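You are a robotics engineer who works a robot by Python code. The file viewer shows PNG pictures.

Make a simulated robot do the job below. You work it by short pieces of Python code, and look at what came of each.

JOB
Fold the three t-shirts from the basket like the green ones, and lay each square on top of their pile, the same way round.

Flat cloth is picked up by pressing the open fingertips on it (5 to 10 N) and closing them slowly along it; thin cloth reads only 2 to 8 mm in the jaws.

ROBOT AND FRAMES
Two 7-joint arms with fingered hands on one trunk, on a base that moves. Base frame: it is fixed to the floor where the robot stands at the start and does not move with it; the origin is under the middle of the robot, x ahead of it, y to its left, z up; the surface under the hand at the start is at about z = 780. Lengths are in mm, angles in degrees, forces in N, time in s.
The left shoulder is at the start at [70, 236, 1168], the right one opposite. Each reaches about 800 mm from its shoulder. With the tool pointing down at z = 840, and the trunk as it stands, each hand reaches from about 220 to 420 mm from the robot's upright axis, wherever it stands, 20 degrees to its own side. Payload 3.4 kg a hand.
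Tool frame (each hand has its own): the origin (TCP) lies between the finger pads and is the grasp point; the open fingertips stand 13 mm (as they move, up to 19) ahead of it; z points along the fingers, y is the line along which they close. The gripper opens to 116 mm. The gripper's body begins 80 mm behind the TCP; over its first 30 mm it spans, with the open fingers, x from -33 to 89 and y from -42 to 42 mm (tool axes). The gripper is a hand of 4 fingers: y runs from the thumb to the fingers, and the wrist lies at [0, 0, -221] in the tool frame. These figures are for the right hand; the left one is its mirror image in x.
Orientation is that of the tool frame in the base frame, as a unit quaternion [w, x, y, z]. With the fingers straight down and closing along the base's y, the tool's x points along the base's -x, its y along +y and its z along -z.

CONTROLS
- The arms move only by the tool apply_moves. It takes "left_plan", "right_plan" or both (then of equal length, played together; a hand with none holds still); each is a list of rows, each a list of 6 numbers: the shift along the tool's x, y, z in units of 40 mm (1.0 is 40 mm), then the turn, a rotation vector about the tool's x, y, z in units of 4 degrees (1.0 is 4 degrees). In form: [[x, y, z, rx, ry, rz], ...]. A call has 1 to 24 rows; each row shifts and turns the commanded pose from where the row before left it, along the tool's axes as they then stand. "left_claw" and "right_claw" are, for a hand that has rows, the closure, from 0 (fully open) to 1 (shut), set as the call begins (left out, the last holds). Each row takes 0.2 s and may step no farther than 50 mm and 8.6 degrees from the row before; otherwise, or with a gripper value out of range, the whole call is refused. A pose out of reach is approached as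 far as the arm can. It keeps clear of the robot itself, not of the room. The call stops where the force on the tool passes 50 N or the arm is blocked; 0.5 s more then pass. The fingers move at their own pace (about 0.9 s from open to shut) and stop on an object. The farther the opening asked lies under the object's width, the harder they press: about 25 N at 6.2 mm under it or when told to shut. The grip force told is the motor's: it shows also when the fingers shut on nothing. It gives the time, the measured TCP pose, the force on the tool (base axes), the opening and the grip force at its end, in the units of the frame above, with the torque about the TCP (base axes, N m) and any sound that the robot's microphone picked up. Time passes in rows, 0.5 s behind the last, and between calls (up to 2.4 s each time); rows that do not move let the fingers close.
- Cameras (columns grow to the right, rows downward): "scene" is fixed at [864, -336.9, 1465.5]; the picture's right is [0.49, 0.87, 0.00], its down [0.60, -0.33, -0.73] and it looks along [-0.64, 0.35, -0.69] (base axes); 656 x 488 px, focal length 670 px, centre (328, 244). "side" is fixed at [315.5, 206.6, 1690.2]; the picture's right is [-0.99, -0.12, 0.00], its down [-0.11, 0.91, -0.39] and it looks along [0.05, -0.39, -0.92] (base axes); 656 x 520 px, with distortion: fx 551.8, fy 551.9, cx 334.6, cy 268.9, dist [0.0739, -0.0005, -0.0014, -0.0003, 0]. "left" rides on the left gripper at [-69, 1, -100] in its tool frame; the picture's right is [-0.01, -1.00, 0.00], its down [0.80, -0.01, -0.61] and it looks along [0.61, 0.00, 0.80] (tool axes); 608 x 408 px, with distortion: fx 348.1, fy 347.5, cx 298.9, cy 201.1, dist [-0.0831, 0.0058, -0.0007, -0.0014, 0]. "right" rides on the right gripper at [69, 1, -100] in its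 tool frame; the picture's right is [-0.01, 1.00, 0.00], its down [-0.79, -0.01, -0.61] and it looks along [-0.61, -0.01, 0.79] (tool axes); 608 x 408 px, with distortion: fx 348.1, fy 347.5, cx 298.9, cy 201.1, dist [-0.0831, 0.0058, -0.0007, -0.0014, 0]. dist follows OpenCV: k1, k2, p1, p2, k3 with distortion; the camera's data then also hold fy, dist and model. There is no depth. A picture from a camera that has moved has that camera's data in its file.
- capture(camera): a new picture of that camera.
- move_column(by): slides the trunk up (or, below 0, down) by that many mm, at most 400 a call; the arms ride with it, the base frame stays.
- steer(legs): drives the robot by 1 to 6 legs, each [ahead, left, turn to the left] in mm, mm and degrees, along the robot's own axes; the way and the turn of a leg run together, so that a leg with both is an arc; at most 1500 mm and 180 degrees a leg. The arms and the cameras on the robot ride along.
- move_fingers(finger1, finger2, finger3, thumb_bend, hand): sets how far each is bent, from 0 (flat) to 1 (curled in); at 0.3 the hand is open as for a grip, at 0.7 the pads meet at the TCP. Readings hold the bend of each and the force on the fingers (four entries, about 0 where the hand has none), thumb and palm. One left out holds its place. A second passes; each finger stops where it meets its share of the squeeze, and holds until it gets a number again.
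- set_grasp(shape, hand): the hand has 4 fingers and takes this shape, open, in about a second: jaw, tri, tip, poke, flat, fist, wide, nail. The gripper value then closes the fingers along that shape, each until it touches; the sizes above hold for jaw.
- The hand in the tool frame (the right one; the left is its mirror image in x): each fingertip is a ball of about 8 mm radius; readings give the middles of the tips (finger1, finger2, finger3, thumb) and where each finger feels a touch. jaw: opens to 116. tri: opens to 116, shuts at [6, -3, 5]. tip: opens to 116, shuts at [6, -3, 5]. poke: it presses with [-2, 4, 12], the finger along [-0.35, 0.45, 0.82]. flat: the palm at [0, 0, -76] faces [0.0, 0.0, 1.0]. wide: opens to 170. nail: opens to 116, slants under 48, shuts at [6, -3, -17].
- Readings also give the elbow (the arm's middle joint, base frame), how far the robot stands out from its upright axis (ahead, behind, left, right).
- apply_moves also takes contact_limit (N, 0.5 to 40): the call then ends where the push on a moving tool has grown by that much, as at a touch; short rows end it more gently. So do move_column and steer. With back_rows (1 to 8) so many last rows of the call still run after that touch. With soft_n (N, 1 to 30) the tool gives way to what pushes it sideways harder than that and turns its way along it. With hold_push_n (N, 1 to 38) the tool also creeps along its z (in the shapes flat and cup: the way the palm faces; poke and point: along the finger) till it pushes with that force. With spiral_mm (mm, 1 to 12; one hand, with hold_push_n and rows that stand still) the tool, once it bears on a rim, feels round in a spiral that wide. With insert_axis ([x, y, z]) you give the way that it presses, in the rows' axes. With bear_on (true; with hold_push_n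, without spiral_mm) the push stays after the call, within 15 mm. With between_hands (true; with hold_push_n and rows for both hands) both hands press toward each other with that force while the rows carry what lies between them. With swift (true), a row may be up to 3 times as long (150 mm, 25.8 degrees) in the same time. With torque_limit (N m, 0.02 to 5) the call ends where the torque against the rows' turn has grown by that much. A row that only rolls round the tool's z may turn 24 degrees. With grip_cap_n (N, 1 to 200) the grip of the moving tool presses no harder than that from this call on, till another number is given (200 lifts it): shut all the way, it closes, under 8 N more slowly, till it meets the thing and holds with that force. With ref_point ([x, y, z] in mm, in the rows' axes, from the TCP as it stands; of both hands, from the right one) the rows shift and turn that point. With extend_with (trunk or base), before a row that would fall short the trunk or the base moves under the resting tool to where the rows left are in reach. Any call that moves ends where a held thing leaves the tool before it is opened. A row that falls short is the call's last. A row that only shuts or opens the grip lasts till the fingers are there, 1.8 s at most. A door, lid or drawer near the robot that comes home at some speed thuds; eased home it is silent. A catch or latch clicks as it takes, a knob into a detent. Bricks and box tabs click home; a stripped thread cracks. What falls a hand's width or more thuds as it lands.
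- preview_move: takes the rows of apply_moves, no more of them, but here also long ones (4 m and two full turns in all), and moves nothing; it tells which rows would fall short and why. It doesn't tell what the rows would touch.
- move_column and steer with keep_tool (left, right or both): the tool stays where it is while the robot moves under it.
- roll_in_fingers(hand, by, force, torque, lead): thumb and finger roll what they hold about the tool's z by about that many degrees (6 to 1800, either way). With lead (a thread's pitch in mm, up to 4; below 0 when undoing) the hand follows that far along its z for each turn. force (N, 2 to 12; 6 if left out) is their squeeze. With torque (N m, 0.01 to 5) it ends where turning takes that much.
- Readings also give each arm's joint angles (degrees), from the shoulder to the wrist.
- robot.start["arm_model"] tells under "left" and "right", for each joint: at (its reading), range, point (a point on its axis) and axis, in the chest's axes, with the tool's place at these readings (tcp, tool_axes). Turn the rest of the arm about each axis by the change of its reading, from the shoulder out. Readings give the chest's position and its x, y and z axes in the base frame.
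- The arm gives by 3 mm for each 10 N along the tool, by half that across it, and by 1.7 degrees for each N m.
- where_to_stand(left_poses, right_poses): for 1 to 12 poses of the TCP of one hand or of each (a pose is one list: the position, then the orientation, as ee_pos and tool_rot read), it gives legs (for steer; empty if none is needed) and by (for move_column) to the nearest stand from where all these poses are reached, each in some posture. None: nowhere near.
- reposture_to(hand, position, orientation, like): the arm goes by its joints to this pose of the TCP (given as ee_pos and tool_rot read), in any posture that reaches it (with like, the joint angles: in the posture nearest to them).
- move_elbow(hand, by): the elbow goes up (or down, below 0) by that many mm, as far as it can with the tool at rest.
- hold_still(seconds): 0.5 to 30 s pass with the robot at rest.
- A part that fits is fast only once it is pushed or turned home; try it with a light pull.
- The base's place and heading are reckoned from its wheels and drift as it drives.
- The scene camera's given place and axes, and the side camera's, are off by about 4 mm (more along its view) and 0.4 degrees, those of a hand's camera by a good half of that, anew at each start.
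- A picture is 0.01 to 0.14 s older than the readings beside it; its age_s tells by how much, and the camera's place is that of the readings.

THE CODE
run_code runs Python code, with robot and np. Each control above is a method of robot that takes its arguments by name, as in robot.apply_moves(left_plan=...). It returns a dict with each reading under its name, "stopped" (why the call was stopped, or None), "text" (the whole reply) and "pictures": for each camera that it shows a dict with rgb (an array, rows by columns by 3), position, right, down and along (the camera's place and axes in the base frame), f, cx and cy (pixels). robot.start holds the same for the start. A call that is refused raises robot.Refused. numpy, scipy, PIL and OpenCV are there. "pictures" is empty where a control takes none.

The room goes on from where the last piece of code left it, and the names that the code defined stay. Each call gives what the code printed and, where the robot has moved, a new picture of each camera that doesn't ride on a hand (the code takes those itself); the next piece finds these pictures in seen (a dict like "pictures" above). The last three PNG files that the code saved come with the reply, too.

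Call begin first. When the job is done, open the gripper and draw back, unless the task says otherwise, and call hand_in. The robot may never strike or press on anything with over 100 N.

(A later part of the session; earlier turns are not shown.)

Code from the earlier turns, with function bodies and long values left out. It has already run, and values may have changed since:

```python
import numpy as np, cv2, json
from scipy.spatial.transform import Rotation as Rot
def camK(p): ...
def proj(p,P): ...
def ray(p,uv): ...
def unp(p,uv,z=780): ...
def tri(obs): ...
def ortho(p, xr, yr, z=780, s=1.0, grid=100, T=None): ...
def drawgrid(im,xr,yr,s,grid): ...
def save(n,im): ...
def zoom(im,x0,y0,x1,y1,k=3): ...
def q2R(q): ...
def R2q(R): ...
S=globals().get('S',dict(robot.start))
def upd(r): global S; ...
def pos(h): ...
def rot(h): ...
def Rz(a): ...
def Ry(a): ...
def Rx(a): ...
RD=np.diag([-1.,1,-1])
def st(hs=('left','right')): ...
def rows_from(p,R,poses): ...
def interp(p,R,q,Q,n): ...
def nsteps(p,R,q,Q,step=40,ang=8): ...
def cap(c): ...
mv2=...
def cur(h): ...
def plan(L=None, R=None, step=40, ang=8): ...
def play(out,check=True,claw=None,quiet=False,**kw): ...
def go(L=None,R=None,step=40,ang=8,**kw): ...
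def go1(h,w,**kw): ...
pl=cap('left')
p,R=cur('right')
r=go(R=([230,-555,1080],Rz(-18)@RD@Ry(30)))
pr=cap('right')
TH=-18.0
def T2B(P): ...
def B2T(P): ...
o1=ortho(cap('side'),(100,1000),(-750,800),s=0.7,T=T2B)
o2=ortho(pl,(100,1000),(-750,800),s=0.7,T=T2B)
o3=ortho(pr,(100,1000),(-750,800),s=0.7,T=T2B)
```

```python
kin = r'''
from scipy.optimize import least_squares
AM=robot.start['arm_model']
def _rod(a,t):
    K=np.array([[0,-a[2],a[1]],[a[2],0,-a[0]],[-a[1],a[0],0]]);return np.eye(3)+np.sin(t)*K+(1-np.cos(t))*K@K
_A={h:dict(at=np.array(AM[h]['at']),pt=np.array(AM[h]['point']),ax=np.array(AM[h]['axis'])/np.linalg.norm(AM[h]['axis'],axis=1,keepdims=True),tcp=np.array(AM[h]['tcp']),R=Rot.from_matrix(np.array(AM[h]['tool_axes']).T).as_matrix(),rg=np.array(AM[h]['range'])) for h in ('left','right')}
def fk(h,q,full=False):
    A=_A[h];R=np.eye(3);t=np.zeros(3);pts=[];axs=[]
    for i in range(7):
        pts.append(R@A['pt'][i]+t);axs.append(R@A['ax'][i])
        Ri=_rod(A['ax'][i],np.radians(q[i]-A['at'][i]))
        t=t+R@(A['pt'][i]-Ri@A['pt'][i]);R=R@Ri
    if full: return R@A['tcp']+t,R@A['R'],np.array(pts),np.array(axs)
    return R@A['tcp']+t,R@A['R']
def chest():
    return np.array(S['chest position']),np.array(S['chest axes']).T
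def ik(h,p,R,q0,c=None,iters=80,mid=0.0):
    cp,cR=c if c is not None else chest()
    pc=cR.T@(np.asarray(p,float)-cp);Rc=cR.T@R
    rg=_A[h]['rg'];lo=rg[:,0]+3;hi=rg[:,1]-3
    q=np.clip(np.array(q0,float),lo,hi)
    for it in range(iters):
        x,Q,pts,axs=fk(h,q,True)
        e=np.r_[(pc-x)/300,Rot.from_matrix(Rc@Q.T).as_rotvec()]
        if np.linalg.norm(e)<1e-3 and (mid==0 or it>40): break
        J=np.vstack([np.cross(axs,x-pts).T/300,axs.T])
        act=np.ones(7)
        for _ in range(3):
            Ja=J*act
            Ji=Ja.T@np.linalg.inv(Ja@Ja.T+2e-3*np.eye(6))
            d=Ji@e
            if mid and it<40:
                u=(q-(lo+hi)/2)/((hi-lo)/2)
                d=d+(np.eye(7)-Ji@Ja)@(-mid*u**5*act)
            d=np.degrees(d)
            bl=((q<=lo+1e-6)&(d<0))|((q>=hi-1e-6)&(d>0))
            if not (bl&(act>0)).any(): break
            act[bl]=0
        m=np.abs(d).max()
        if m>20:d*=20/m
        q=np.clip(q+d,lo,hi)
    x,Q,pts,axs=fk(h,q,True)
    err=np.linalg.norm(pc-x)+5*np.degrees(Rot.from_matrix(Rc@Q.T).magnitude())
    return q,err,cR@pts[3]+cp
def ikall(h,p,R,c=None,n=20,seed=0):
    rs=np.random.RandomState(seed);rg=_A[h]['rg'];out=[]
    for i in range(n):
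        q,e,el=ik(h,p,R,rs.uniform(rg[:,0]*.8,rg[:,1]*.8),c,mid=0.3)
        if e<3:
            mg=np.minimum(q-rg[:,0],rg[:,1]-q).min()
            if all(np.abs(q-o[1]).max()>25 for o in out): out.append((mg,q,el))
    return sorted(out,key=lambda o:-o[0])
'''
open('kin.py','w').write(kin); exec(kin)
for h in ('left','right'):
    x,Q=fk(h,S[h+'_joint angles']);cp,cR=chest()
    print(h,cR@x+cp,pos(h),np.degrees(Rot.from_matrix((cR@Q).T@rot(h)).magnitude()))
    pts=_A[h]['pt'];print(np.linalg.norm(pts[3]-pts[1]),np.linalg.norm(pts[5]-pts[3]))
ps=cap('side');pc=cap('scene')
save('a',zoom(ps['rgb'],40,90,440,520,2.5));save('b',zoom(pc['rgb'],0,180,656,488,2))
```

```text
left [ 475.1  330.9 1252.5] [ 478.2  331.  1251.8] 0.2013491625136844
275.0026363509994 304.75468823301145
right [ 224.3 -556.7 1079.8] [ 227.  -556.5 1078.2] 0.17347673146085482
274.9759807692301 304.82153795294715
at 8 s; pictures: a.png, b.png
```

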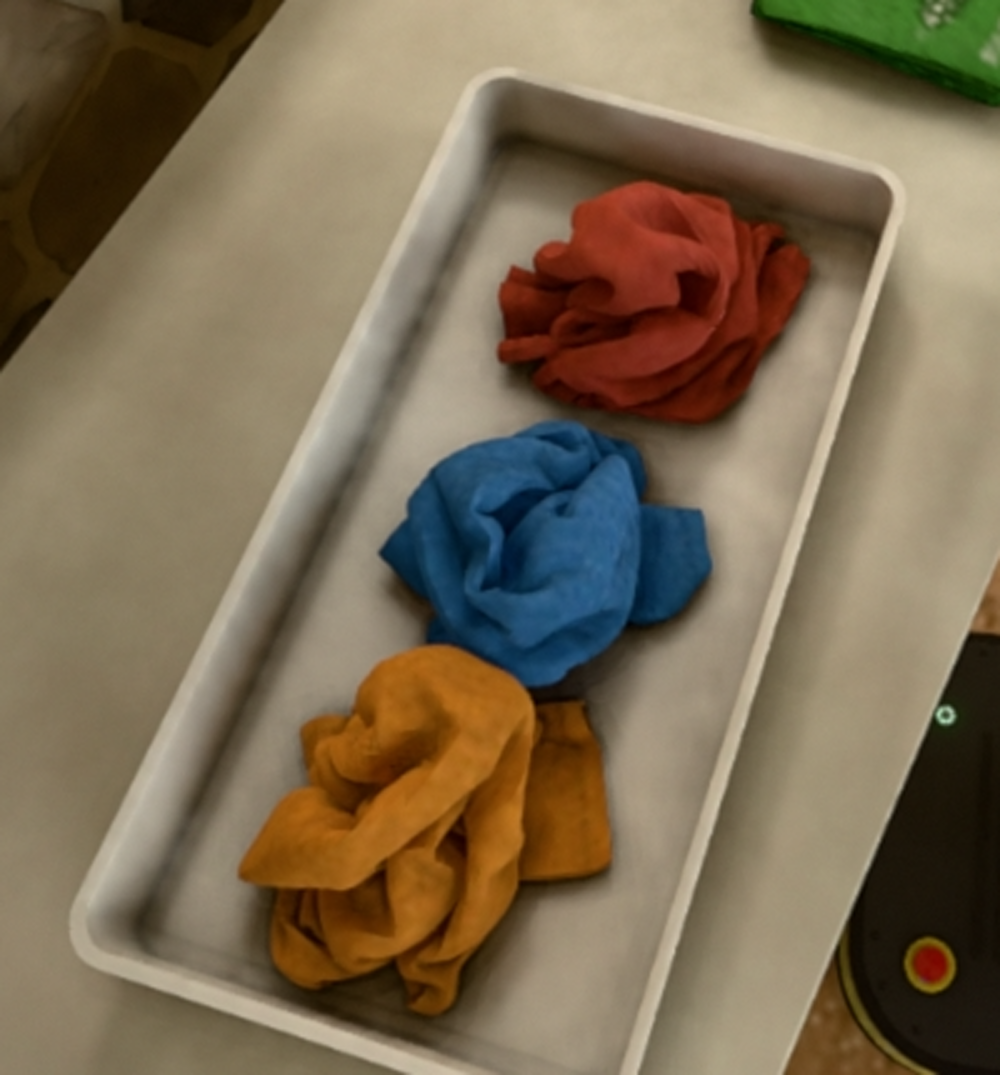

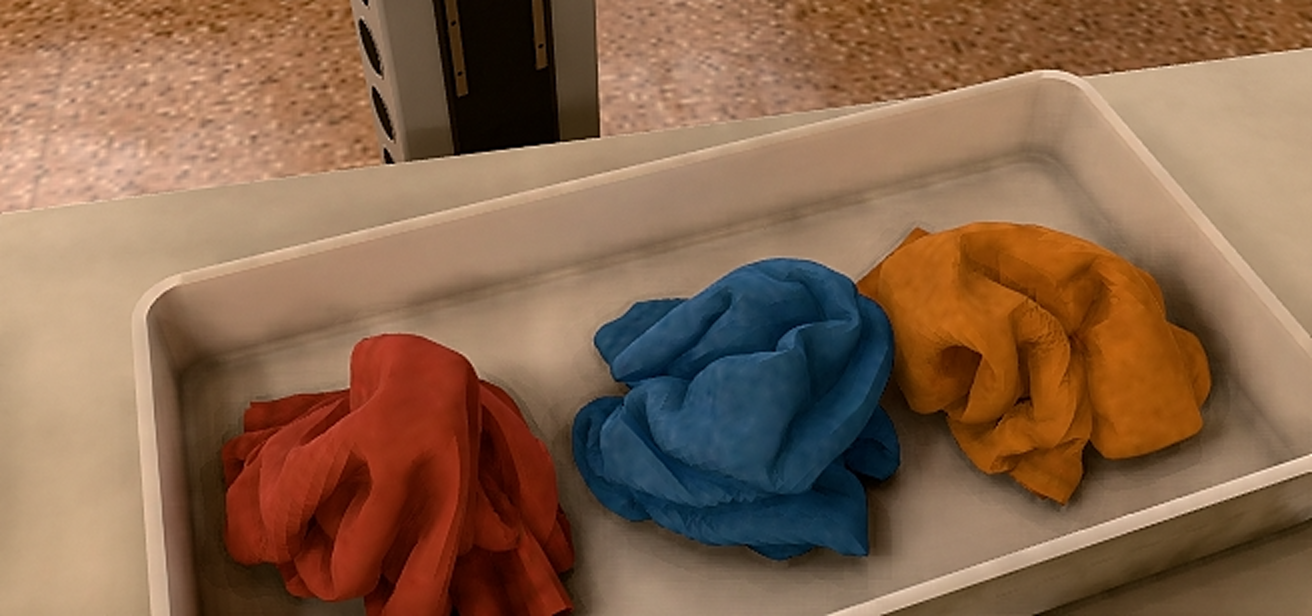

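```python
X,e=tri([(ps,(398,161)),(pc,(74,326))]);print(B2T(X),e)
X,e=tri([(pl,(607-243,407-296)),(pc,(530,216))]);print(B2T(X),e)
X,e=tri([(pr,(607-365,407-94)),(ps,(361.5,38.5))]);print(B2T(X),e)
X,e=tri([(pr,(607-361,407-200)),(ps,(419.5,61))]);print(B2T(X),e)
P_start=dict(side=ps,scene=pc,pl=pl,pr=pr)
import pickle; pickle.dump(P_start,open('P_start.pkl','wb'))
save('o1',ortho(ps,(200,800),(-400,500),z=860,s=1.3,T=T2B,grid=50))
save('o2',ortho(pc,(200,800),(-400,500),z=860,s=1.3,T=T2B,grid=50))
save('o3',np.hstack([ortho(q,(290,610),(-640,-340),z=820,s=2,T=T2B,grid=50) for q in (ps,pr)]))
```

```text
[ 372.3 -252.8  859.4] [5.4, 5.4]
[282.2 360.5 848.1] [1.1, 1.1]
[ 561.  -528.6  815.4] [0.3, 0.3]
[ 431.8 -519.5  820.5] [2.0, 2.0]
at 8 s; pictures: o1.png, o2.png, o3.png
```

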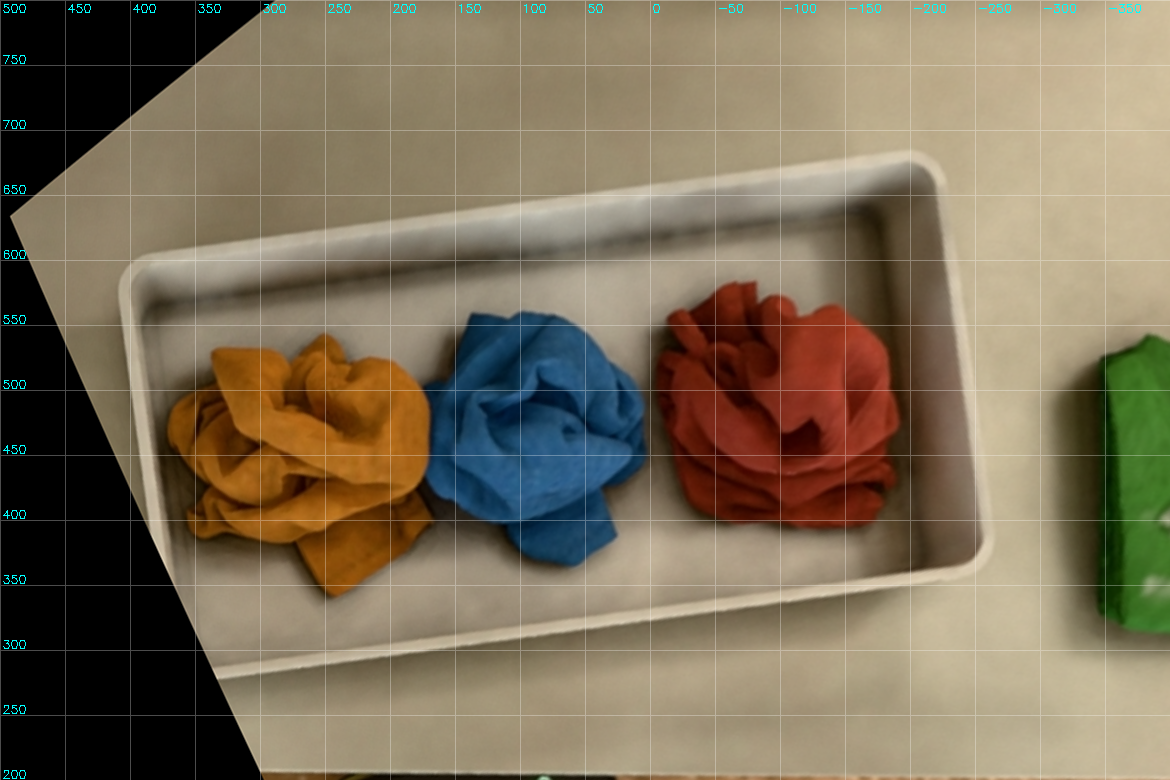

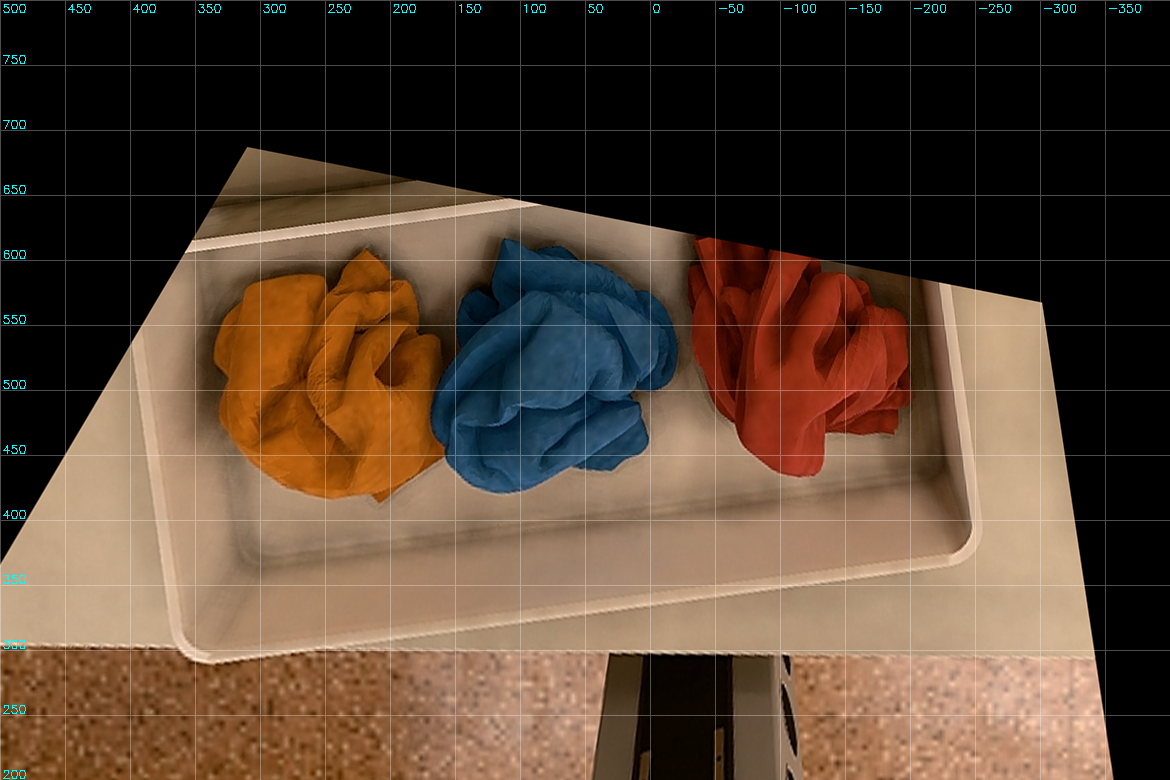

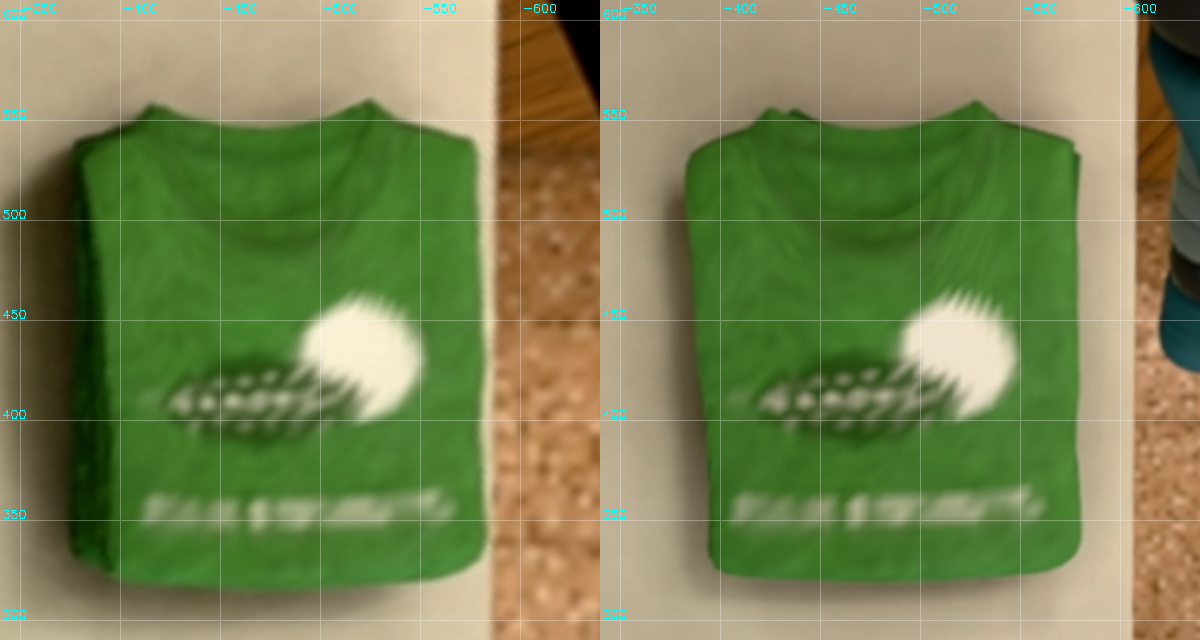

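```python
r=upd(robot.steer(legs=[[0,0,-18.1]])); st()
# poses given in the table frame
def DN(h,yaw=0,tilt=0,side=0):
    # tool down, camera on the robot's side; yaw about z (table frame), tilt>0 swings the fingers away from the robot
    R0=RD if h=='right' else Rz(180)@RD
    return Rz(TH)@Rz(yaw)@Ry(-tilt)@Rx(side)@R0
for h,sg in (('left',1),('right',-1)):
  for yaw in (0,-45*sg,-90*sg):
    for P in ([400,150*sg,900],):
        print(h,yaw,P)
        for mg,q,el in ikall(h,T2B(P),DN(h,yaw),n=14)[:4]: print('   ',round(mg),q,B2T(el))
```

```text
left p [ 556.2  169.4 1252.5] z [-0.15, -0.47, -0.87] y [0.95, -0.3, 0.0] F [1.0, 0.8, -0.2] w 115.9 gf 0.1 J [133.2, 52.6, -106.3, 58.2, -45.2, 112.7, -160.4]
right p [  47.1 -598.5 1080. ] z [-0.41, 0.29, -0.87] y [0.58, 0.81, -0.0] F [-0.1, -1.6, 0.6] w 116.0 gf 0.2 J [11.7, 129.1, -34.0, 89.2, -52.2, 105.4, 85.9]
t 9.6 base [2.3, -2.1, -17.8] chest [2.8, -1.0, 1167.4] stopped None
left 0 [400, 150, 900]
    26 [ 83.1  48.5 -91.1 118.4  83.  -86.7 -20.2] [ 268.8  424.2 1142.3]
    12 [ 89.8  48.2 -98.3 118.4 -94.2  82.6 160.2] [ 271.1  423.2 1162.2]
    3 [-58.2 143.8  46.4 118.4 103.7 -58.7 -21.9] [ 276.1  383.4 1273.1]
    3 [-57.8 144.   45.9 118.4 -76.   58.4 158. ] [ 276.   382.6 1274.5]
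left -45 [400, 150, 900]
    26 [ 83.5  48.5 -91.5 118.4  83.2 -86.5 -65.2] [ 268.9  424.1 1143.5]
    26 [ 90.9  48.1 -99.6 118.4 -93.7  82.  115.2] [ 271.5  422.9 1165.6]
    3 [-58.2 143.8  46.4 118.4 103.7 -58.8 -66.9] [ 276.1  383.5 1273. ]
    3 [-57.9 144.   45.9 118.4 -76.   58.4 113. ] [ 276.   382.6 1274.5]
left -90 [400, 150, 900]
    26 [  86.5   48.4  -94.8  118.4   84.4  -84.7 -110. ] [ 270.1  423.8 1152.4]
    26 [  91.9   47.9 -100.7  118.4  -93.3   81.3   70.3] [ 271.9  422.5 1168.8]
    3 [-57.9 144.   45.9 118.4 -76.   58.4  68. ] [ 276.   382.6 1274.5]
right 0 [400, -150, 900]
    25 [ 82.3  49.8 -90.3 119.1  82.6 -86.9 -20.2] [ 268.6 -424.4 1141.2]
    12 [ 89.2  49.5 -97.8 119.1 -94.5  82.9 160.2] [ 271.2 -423.4 1161.2]
    4 [-57.5 142.8  45.3 119.1 103.5 -58.3 -21.8] [ 276.8 -382.8 1274.8]
    3 [-56.  144.   43.6 119.1 -75.2  56.9 157.7] [ 276.5 -378.5 1281.1]
right 45 [400, -150, 900]
    25 [ 82.8  49.8 -90.9 119.1  82.9 -86.6 -65.2] [ 268.8 -424.4 1142.6]
    25 [ 90.4  49.4 -99.2 119.1 -94.   82.1 115.3] [ 271.6 -423.1 1165. ]
    4 [-57.5 142.8  45.4 119.1 103.5 -58.4 -66.8] [ 276.8 -382.9 1274.7]
    3 [-56.1 143.9  43.8 119.1 -75.2  57.  112.8] [ 276.5 -378.8 1280.6]
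right 90 [400, -150, 900]
    25 [  86.    49.7  -94.4  119.1   84.2  -84.7 -110. ] [ 270.1 -424.  1152. ]
    25 [  91.6   49.3 -100.4  119.1  -93.6   81.4   70.3] [ 272.  -422.7 1168.3]
    3 [-56.4 143.6  44.2 119.1 -75.5  57.3  67.9] [ 276.6 -379.8 1279.2]
at 10 s; pictures: scene, side
```

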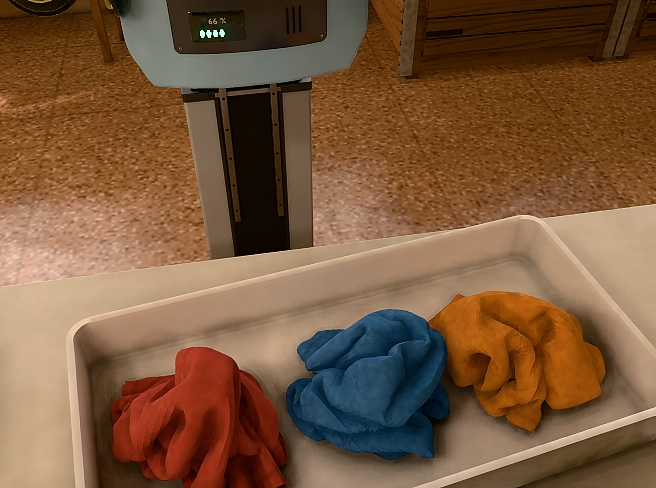

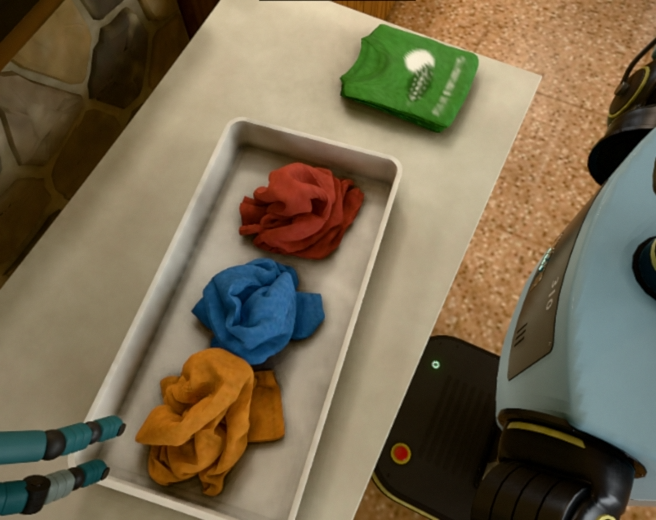

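```python
mv3 = r'''
TH=-18.0
COR=globals().get('COR',dict(R=np.eye(3),t=np.zeros(3)))   # odometry drift correction, in table frame
def O2T(P): return (np.asarray(P,float)@Rz(TH))@COR['R'].T+COR['t']
def O2TR(R): return COR['R']@Rz(-TH)@R
def T2O(P): return ((np.asarray(P,float)-COR['t'])@COR['R'])@Rz(TH).T
def T2OR(R): return Rz(TH)@COR['R'].T@R
def pos(h): return O2T(S[h+'_ee_pos'])
def rot(h): return O2TR(q2R(S[h+'_tool_rot']))
def force(h): return O2TR(np.array(S[h+'_contact_force'],float))
def chest(): return O2T(S['chest position']),O2TR(np.array(S['chest axes']).T)
def J(h): return np.array(S[h+'_joint angles'])
def camT(p,fixed):
    p=dict(p)
    p['position']=np.asarray(p['position'])@Rz(TH) if fixed else O2T(p['position'])
    for k in ('right','down','along'): p[k]=Rz(-TH)@np.asarray(p[k]) if fixed else O2TR(np.asarray(p[k]))
    return p
def cap(c):
    r=robot.capture(camera=c); return camT(r['pictures'][c],c in('side','scene'))
def DN(h,yaw=0,tilt=0,side=0):
    R0=RD if h=='right' else Rz(180)@RD
    return Rz(yaw)@Ry(-tilt)@Rx(side)@R0
def repo(h,p,R,like=None):
    kw={} if like is None else dict(like=[float(a) for a in like])
    return upd(robot.reposture_to(hand=h,position=[float(a) for a in T2O(p)],orientation=R2q(T2OR(R)),**kw))
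def st(hs=('left','right')):
    for h in hs:
        R=rot(h)
        print(h,'p',pos(h),'z',np.round(R[:,2],2).tolist(),'y',np.round(R[:,1],2).tolist(),'F',force(h),'w',S[h+'_grip_width'],'gf',S[h+'_finger_force'],'J',np.round(J(h)).astype(int).tolist())
    b=S['robot x, y, heading']
    print('t',S['t'],'base',O2T([b[0],b[1],0])[:2],round(b[2]-TH,1),'chest',chest()[0],'stopped',S['stopped'])
def up(p,k=1.5):
    im=np.ascontiguousarray(p['rgb'][::-1,::-1]); return cv2.resize(im,None,fx=k,fy=k,interpolation=cv2.INTER_CUBIC)
QH=[83,48,-91,118,83,-87,-20]
'''
open('mv3.py','w').write(mv3); exec(mv3)
for h,sg in (('left',1),('right',-1)):
    P=[400,230*sg,1080]; R=DN(h,0,0)
    q,e,el=ik(h,P,R,QH,mid=0.3); print(q,e,el)
    try:
        r=repo(h,P,R,q)
    except robot.Refused as ex: print('refused',ex)
st()
```

```text
[ 116.7   60.2  -95.4  115.4  109.8 -100.4  -33.9] 0.0005554156181449256 [ 212.2  461.2 1237.1]
[ 116.5   61.4  -95.1  116.1  109.6 -100.7  -33.7] 0.0005455798209818146 [ 213.2 -461.8 1235.5]
left p [ 400.4  229.8 1079.8] z [0.0, 0.0, -1.0] y [-0.01, -1.0, -0.0] F [-0.  -0.2 -0.3] w 116.0 gf 0.1 J [113, 61, -91, 117, 108, -102, -33]
right p [ 400.6 -230.5 1080.9] z [-0.0, 0.0, -1.0] y [-0.0, 1.0, 0.0] F [-0.2 -0.1 -0.1] w 116.1 gf 0.1 J [110, 62, -88, 117, 108, -103, -33]
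t 18.6 base [ 2.8 -1.3] 0.2 chest [   1.7   -0.3 1172.1] stopped None
at 19 s; pictures: scene, side
```

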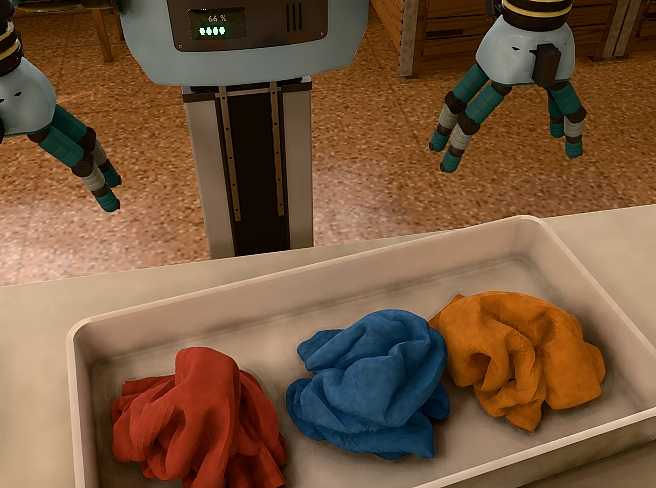

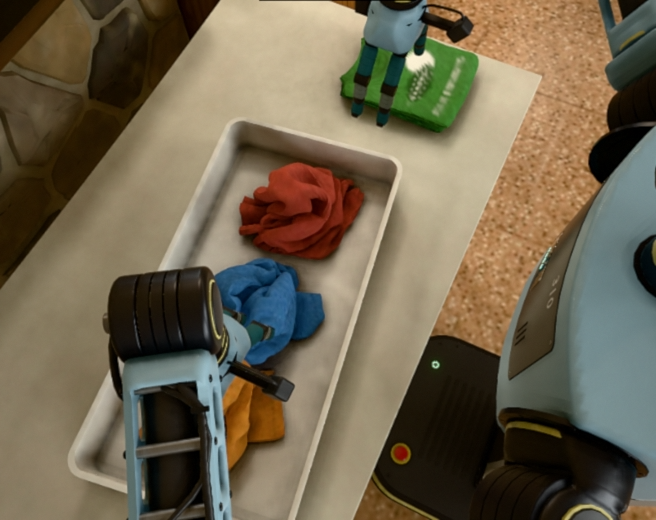

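```python
go(R=[([270,-484,1000],DN('right',0,10)),([265,-484,850],DN('right',0,22))])
p1=cap('right');save('a',up(p1,2));print(p1['position'])
go(R=[([270,-484,960],DN('right',0,10)),([438,-365,960],DN('right',-90,0)),([438,-350,880],DN('right',-90,10))])
p2=cap('right');save('b',up(p2,2));print(p2['position'])
st()
```

```text
[ 164.3 -484.4  917.1]
[ 435.4 -262.5  968.9]
left p [ 400.1  229.6 1080.2] z [0.0, 0.0, -1.0] y [-0.01, -1.0, -0.0] F [-0.4  0.4 -0.2] w 116.0 gf 0.0 J [114, 61, -92, 116, 109, -102, -33]
right p [ 436.  -347.7  882.6] z [0.01, -0.17, -0.99] y [1.0, -0.0, 0.01] F [ 0.5  0.1 -0.3] w 116.1 gf 0.1 J [87, 71, -98, 111, 77, -86, 42]
t 25.8 base [ 2.8 -1.3] 0.2 chest [   1.9    0.5 1167.6] stopped None
at 26 s; pictures: scene, side, a.png, b.png
```

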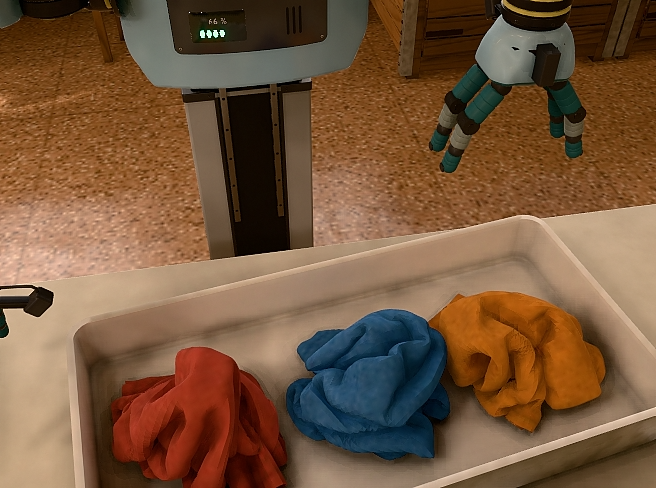

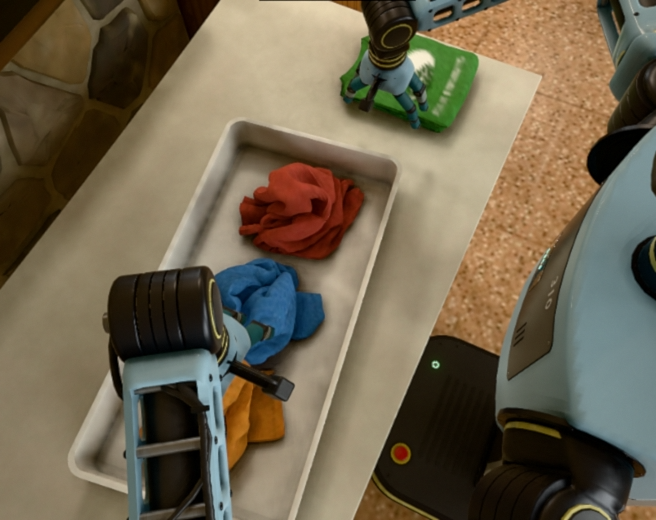

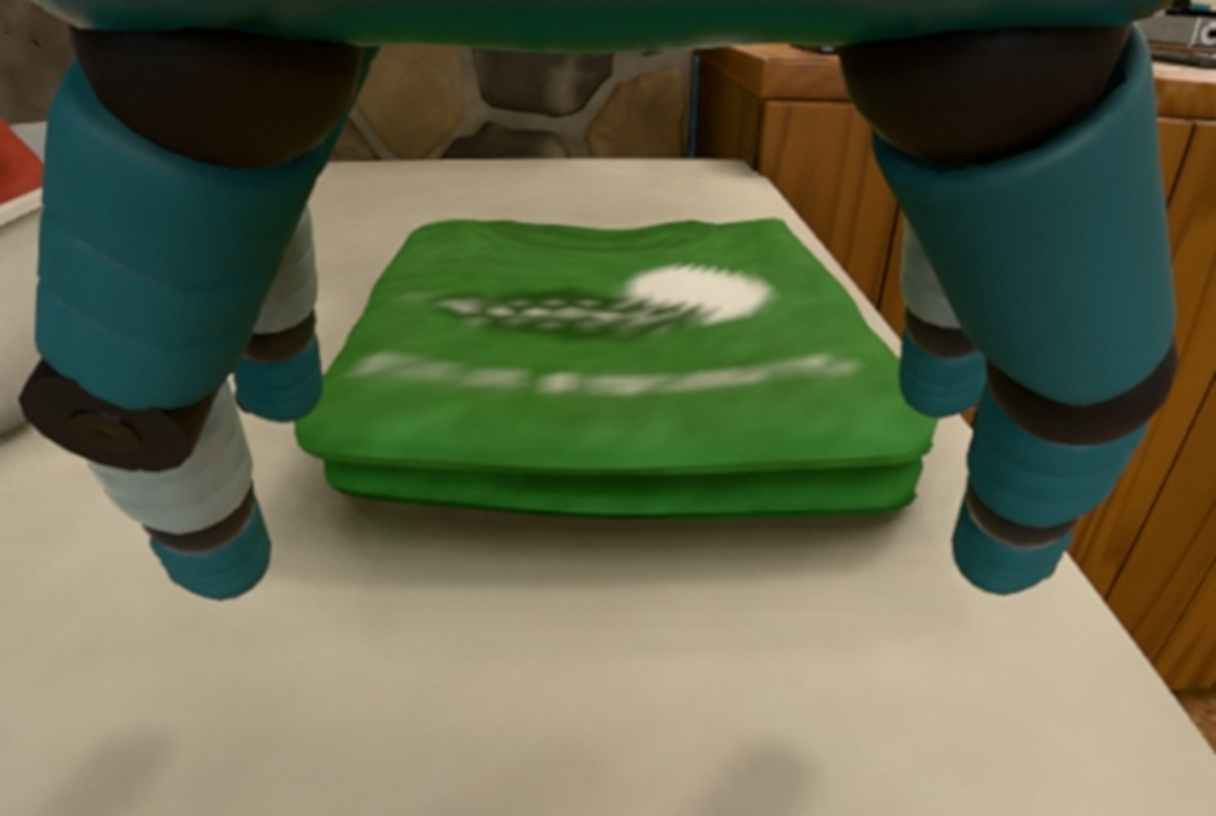

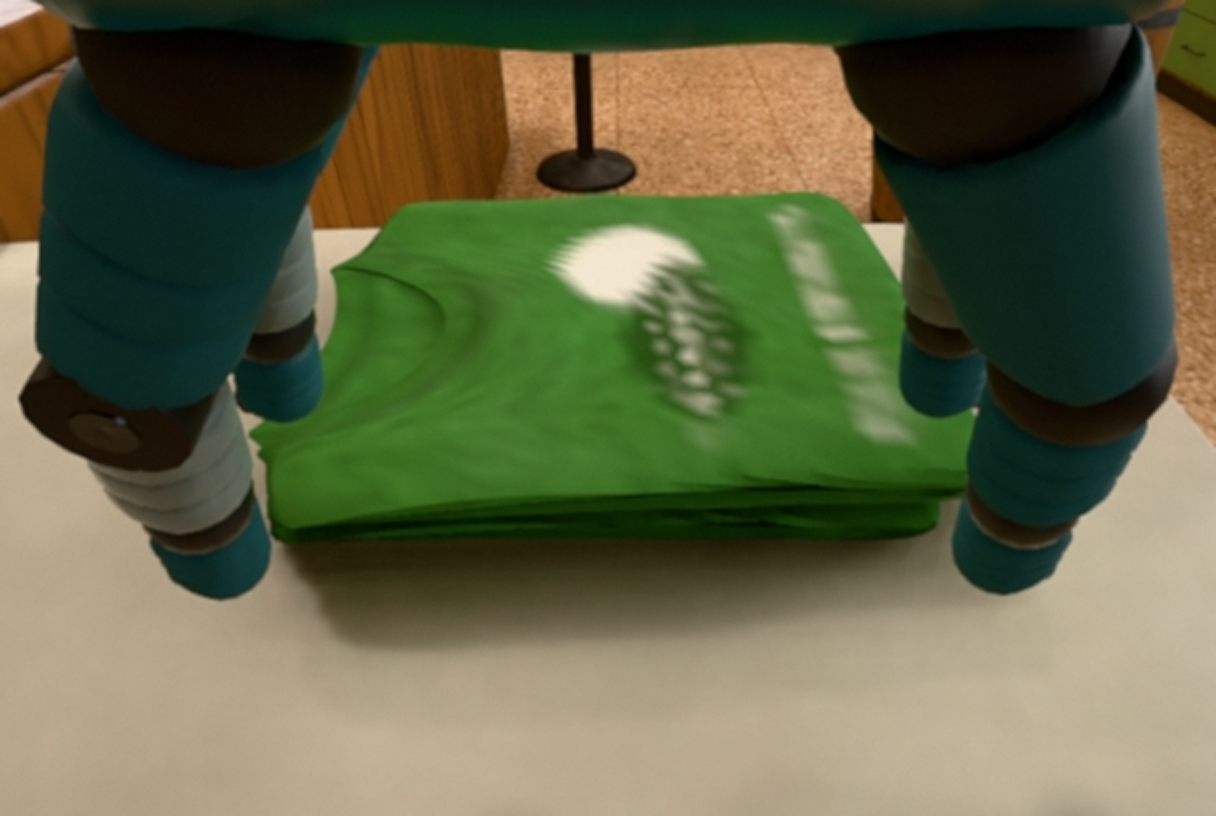

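```python
go(R=[([438,-330,1000],DN('right',-90,0)),([420,-200,1020],DN('right',-150,20))])
p3=cap('right');save('a',up(p3,2));print(p3['position'])
pc=cap('scene');ps=cap('side')
save('b',zoom(pc['rgb'],100,0,400,280,3))
st()
```

```text
[ 510.3 -153.  1088.3]
left p [ 400.3  232.6 1080.4] z [0.0, 0.0, -1.0] y [-0.01, -1.0, -0.0] F [-0.1 -0.   0.7] w 116.0 gf 0.0 J [114, 61, -92, 116, 109, -102, -33]
right p [ 424.9 -200.3 1017.7] z [-0.3, -0.17, -0.94] y [0.5, -0.87, -0.0] F [ 0.9 -0.2  0.1] w 116.1 gf 0.0 J [108, 42, -102, 97, 112, -106, 116]
t 28.6 base [ 2.8 -1.3] 0.2 chest [   3.4    0.  1166.4] stopped None
at 29 s; pictures: scene, side, a.png, b.png
```

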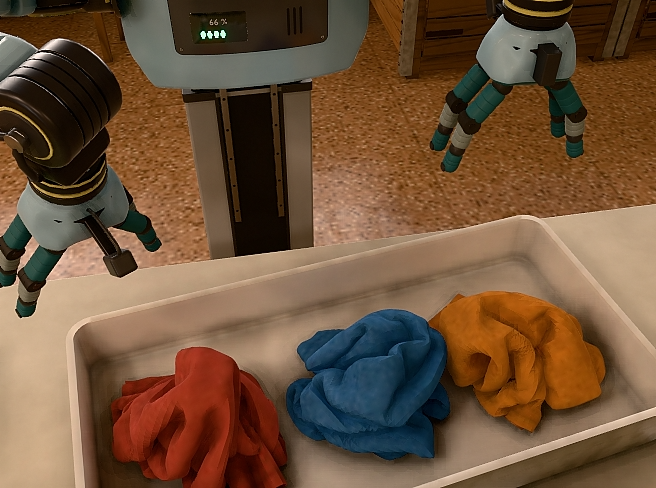

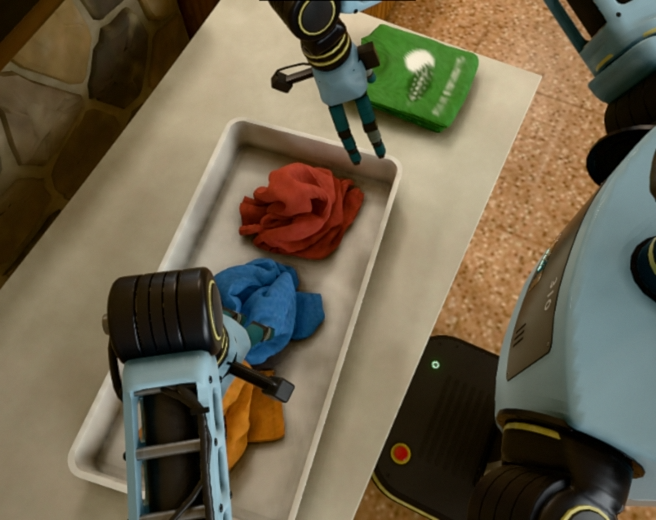

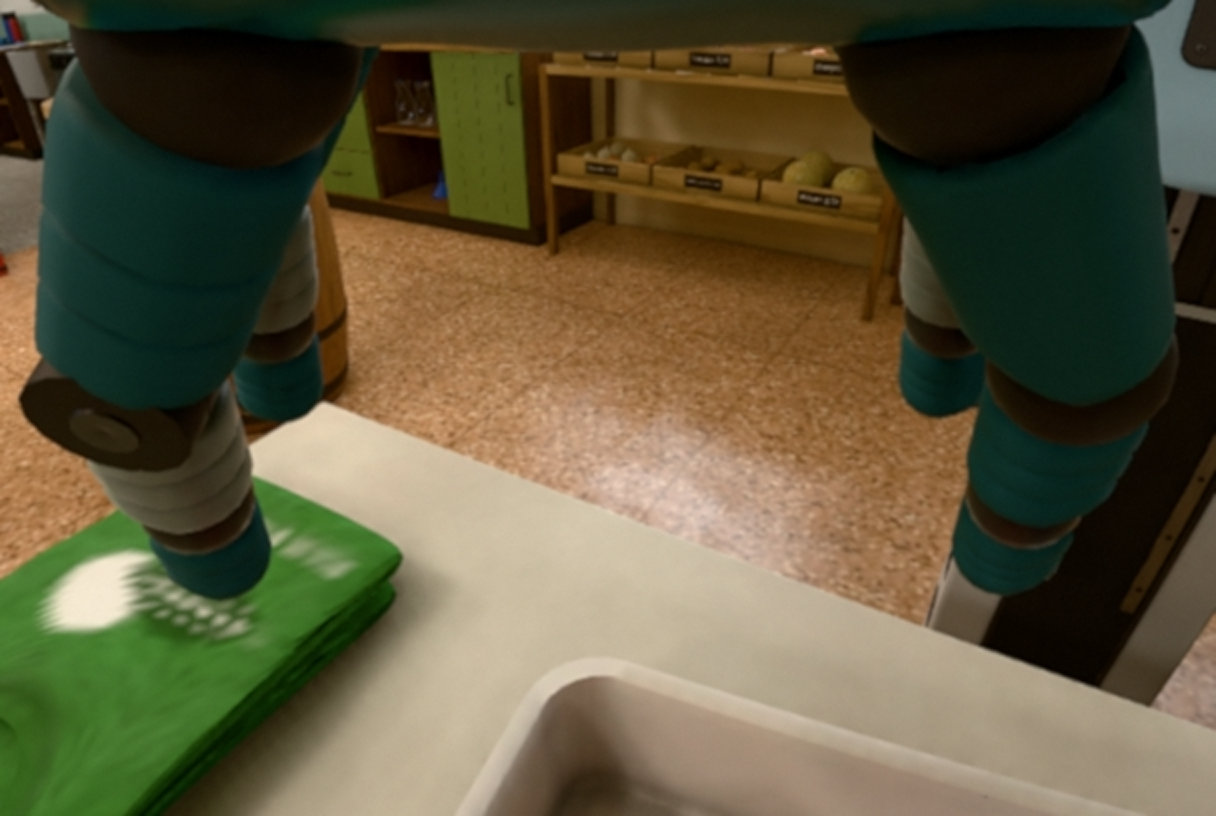

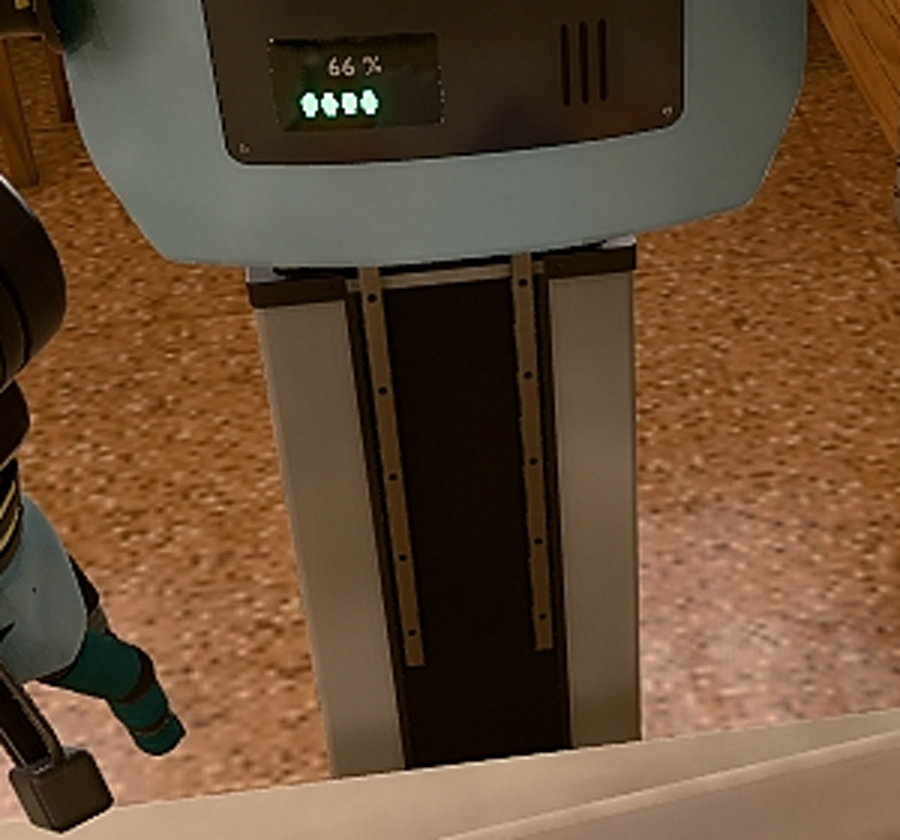

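```python
print(tri([(pc,(281.7,216.7)),(p3,(42,101))]))
print(tri([(pc,(181.3,49.3)),(p3,(7.5,383.5))]))
print(unp(pc,(230,88),z=1000),unp(pc,(230,88),z=950))
# wall: foot of the stone wall from the first left picture / side picture
print(unp(p1,(607-760/2,407-48/2),z=900))
for k in ('pl','pr'): print(k)
o=ortho(camT(P_start['side'],True),(200,800),(-400,500),z=855,s=1.3,grid=50);o2=ortho(ps,(200,800),(-400,500),z=855,s=1.3,grid=50)
save('o',cv2.addWeighted(o,.5,o2,.5,0))
```

```text
(array([-43.5,  44.2, 629.2]), [6.8, 6.8])
(array([ 137.7,  -88.4, 1073.4]), [4.9, 4.9])
[ 118.5  -29.3 1000. ] [ 31.7 -26.7 950. ]
[ 569.3 -562.3  900. ]
pl
pr
at 29 s; pictures: o.png
```

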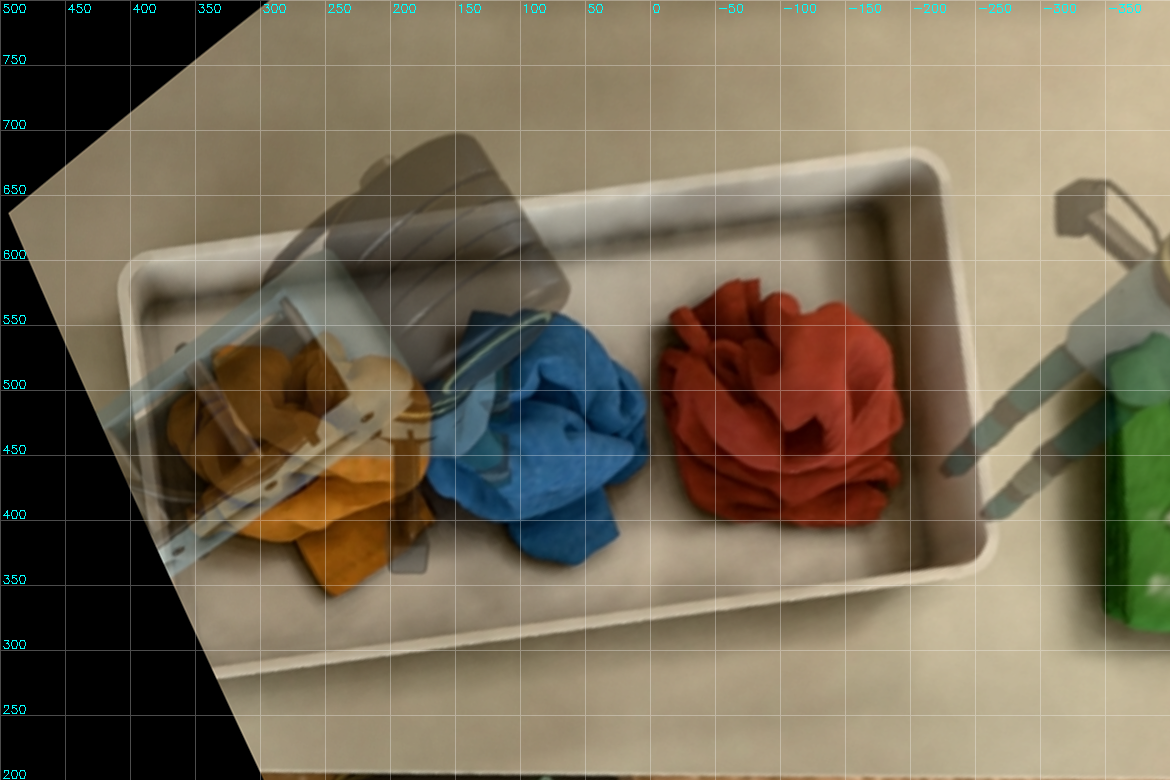

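```python
go(R=[([400,-200,1050],DN('right',-83,0))])
r=upd(robot.steer(legs=[[55,70,0]]))
a0=7.3
C0=np.array([479,72,0.]); e2=Rz(a0)@[1,0,0]; e1=Rz(a0)@[0,1,0]
go(L=[(C0+158*e2+[0,0,930],DN('left',a0-90))],R=[(C0-158*e2+[0,0,930],DN('right',a0-90))],claw=0.6)
st()
pl=cap('left');pr=cap('right')
save('a',np.hstack([up(pl,1),up(pr,1)]))
save('o',np.hstack([ortho(pl,(550,750),(-100,200),z=853,s=2,grid=25),ortho(pr,(230,430),(-100,200),z=853,s=2,grid=25)]))
```

```text
left p [635.   89.1 932.3] z [-0.0, 0.01, -1.0] y [-0.99, -0.13, 0.0] F [-0.5 -0.4  1. ] w 45.8 gf 0.2 J [91, 0, -95, 44, 94, -88, -128]
right p [320.   54.8 929.9] z [0.0, 0.0, -1.0] y [0.99, 0.12, 0.0] F [ 0.4  0.1 -0.1] w 46.0 gf 0.0 J [98, 22, -98, 131, 92, -81, 102]
t 35.8 base [50.4 69.5] 0.4 chest [  56.3   72.7 1166. ] stopped None
at 36 s; pictures: scene, side, a.png, o.png
```

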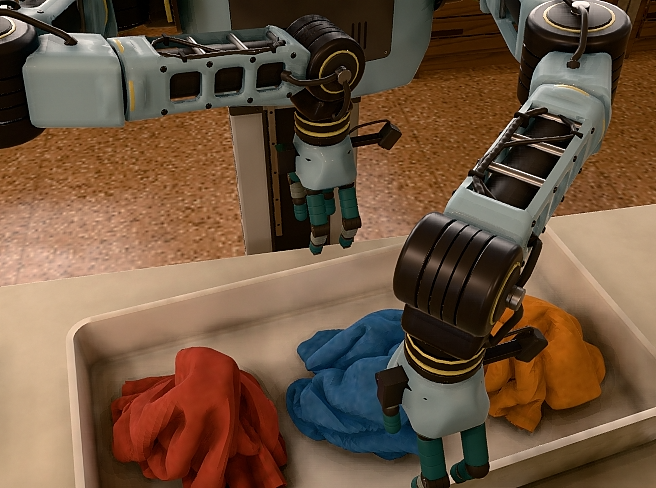

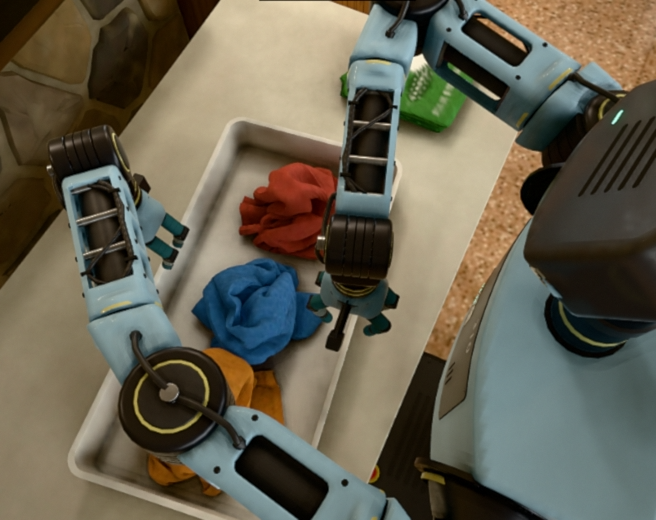

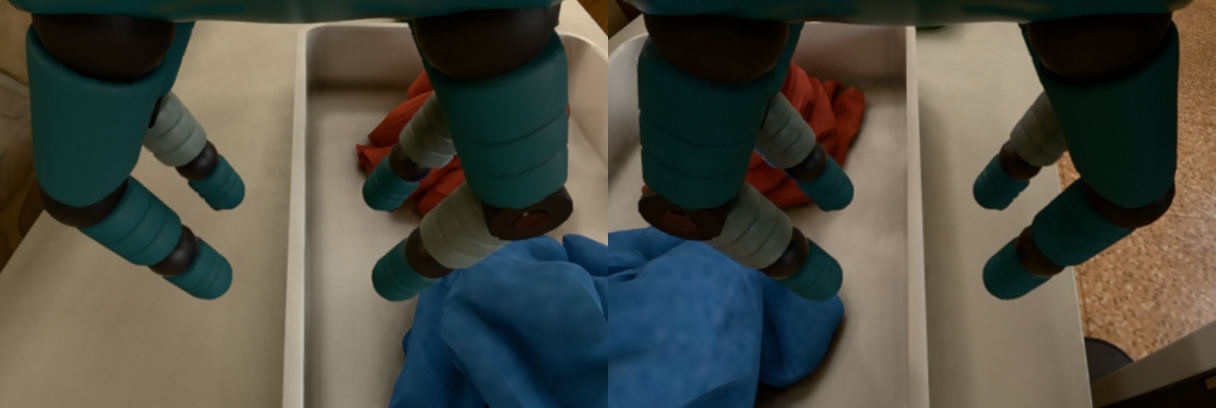

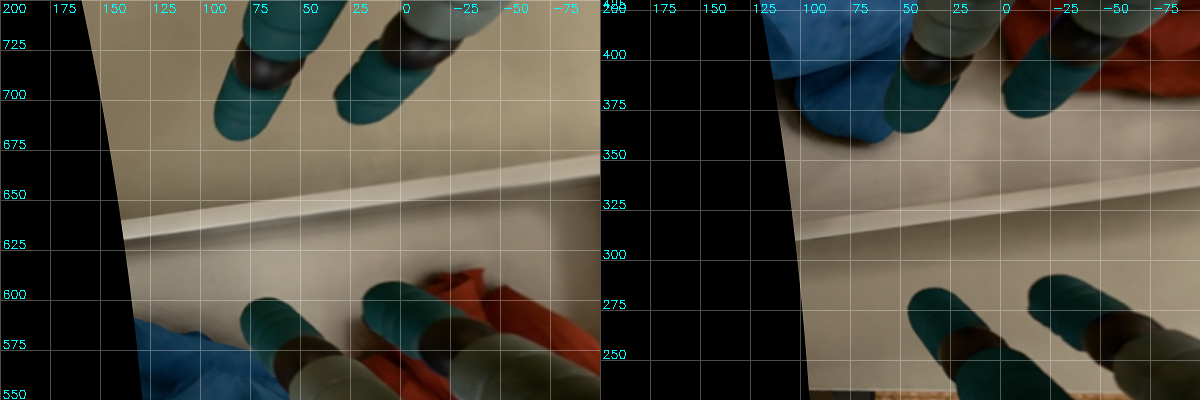

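```python
C0=np.array([482,72,0.])
def bk(C,a,z,hw=158):
    e=Rz(a)@[1,0,0]
    return (C+hw*e+[0,0,z],DN('left',a-90)),(C-hw*e+[0,0,z],DN('right',a-90))
l,r_=bk(C0,a0,880); go(L=l,R=r_)
l,r_=bk(C0,a0,838); go(L=l,R=r_,step=15,contact_limit=6)
st()
def hold(n=4,claw=None,hs=('left','right'),**kw):
    a={}
    for h in hs:
        a[h+'_plan']=[[0]*6]*n
        cv=claw.get(h) if isinstance(claw,dict) else claw
        if cv is not None:a[h+'_claw']=cv
    return upd(robot.apply_moves(**a,**kw))
hold(4,1.0,grip_cap_n=15); st()
pl_,pr_=cur('left'),cur('right')
d=np.array([5,25,0])
go(L=(pl_[0]+d,None),R=(pr_[0]+d,None),step=5,contact_limit=12); st()
```

```text
left p [641.   93.1 837.1] z [-0.0, -0.0, -1.0] y [-0.99, -0.13, 0.0] F [0.2 0.2 0.4] w 45.8 gf 0.0 J [81, -5, -98, 34, 91, -78, -134]
right p [323.   52.9 836.9] z [-0.0, 0.0, -1.0] y [0.99, 0.13, -0.0] F [0.  0.9 0.9] w 45.9 gf 0.0 J [88, 20, -110, 127, 76, -74, 102]
t 39.4 base [50.4 69.5] 0.4 chest [  56.5   72.5 1166.4] stopped None
left p [640.5  93.4 836.8] z [-0.0, -0.0, -1.0] y [-0.99, -0.13, 0.0] F [0.1 0.8 0.4] w 0.7 gf 15.2 J [81, -4, -98, 35, 91, -78, -133]
right p [323.2  52.9 836.4] z [-0.0, 0.0, -1.0] y [0.99, 0.13, -0.0] F [ 0.6  0.1 -0.7] w 0.2 gf 14.7 J [88, 20, -110, 127, 76, -74, 102]
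t 42.9 base [50.4 69.5] 0.4 chest [  56.6   71.1 1167.4] stopped None
left p [644.7 118.3 838.2] z [0.0, -0.0, -1.0] y [-0.99, -0.13, -0.0] F [ 1.8 -0.   0.1] w 0.7 gf 15.0 J [81, 0, -98, 39, 90, -78, -134]
right p [328.5  76.4 838.5] z [-0.0, -0.0, -1.0] y [0.99, 0.13, -0.0] F [-2.1 -0.1 -0.2] w 0.2 gf 15.1 J [88, 15, -110, 122, 77, -74, 102]
t 44.6 base [50.4 69.5] 0.4 chest [  57.8   72.5 1169.2] stopped None
at 45 s; pictures: scene, side
```

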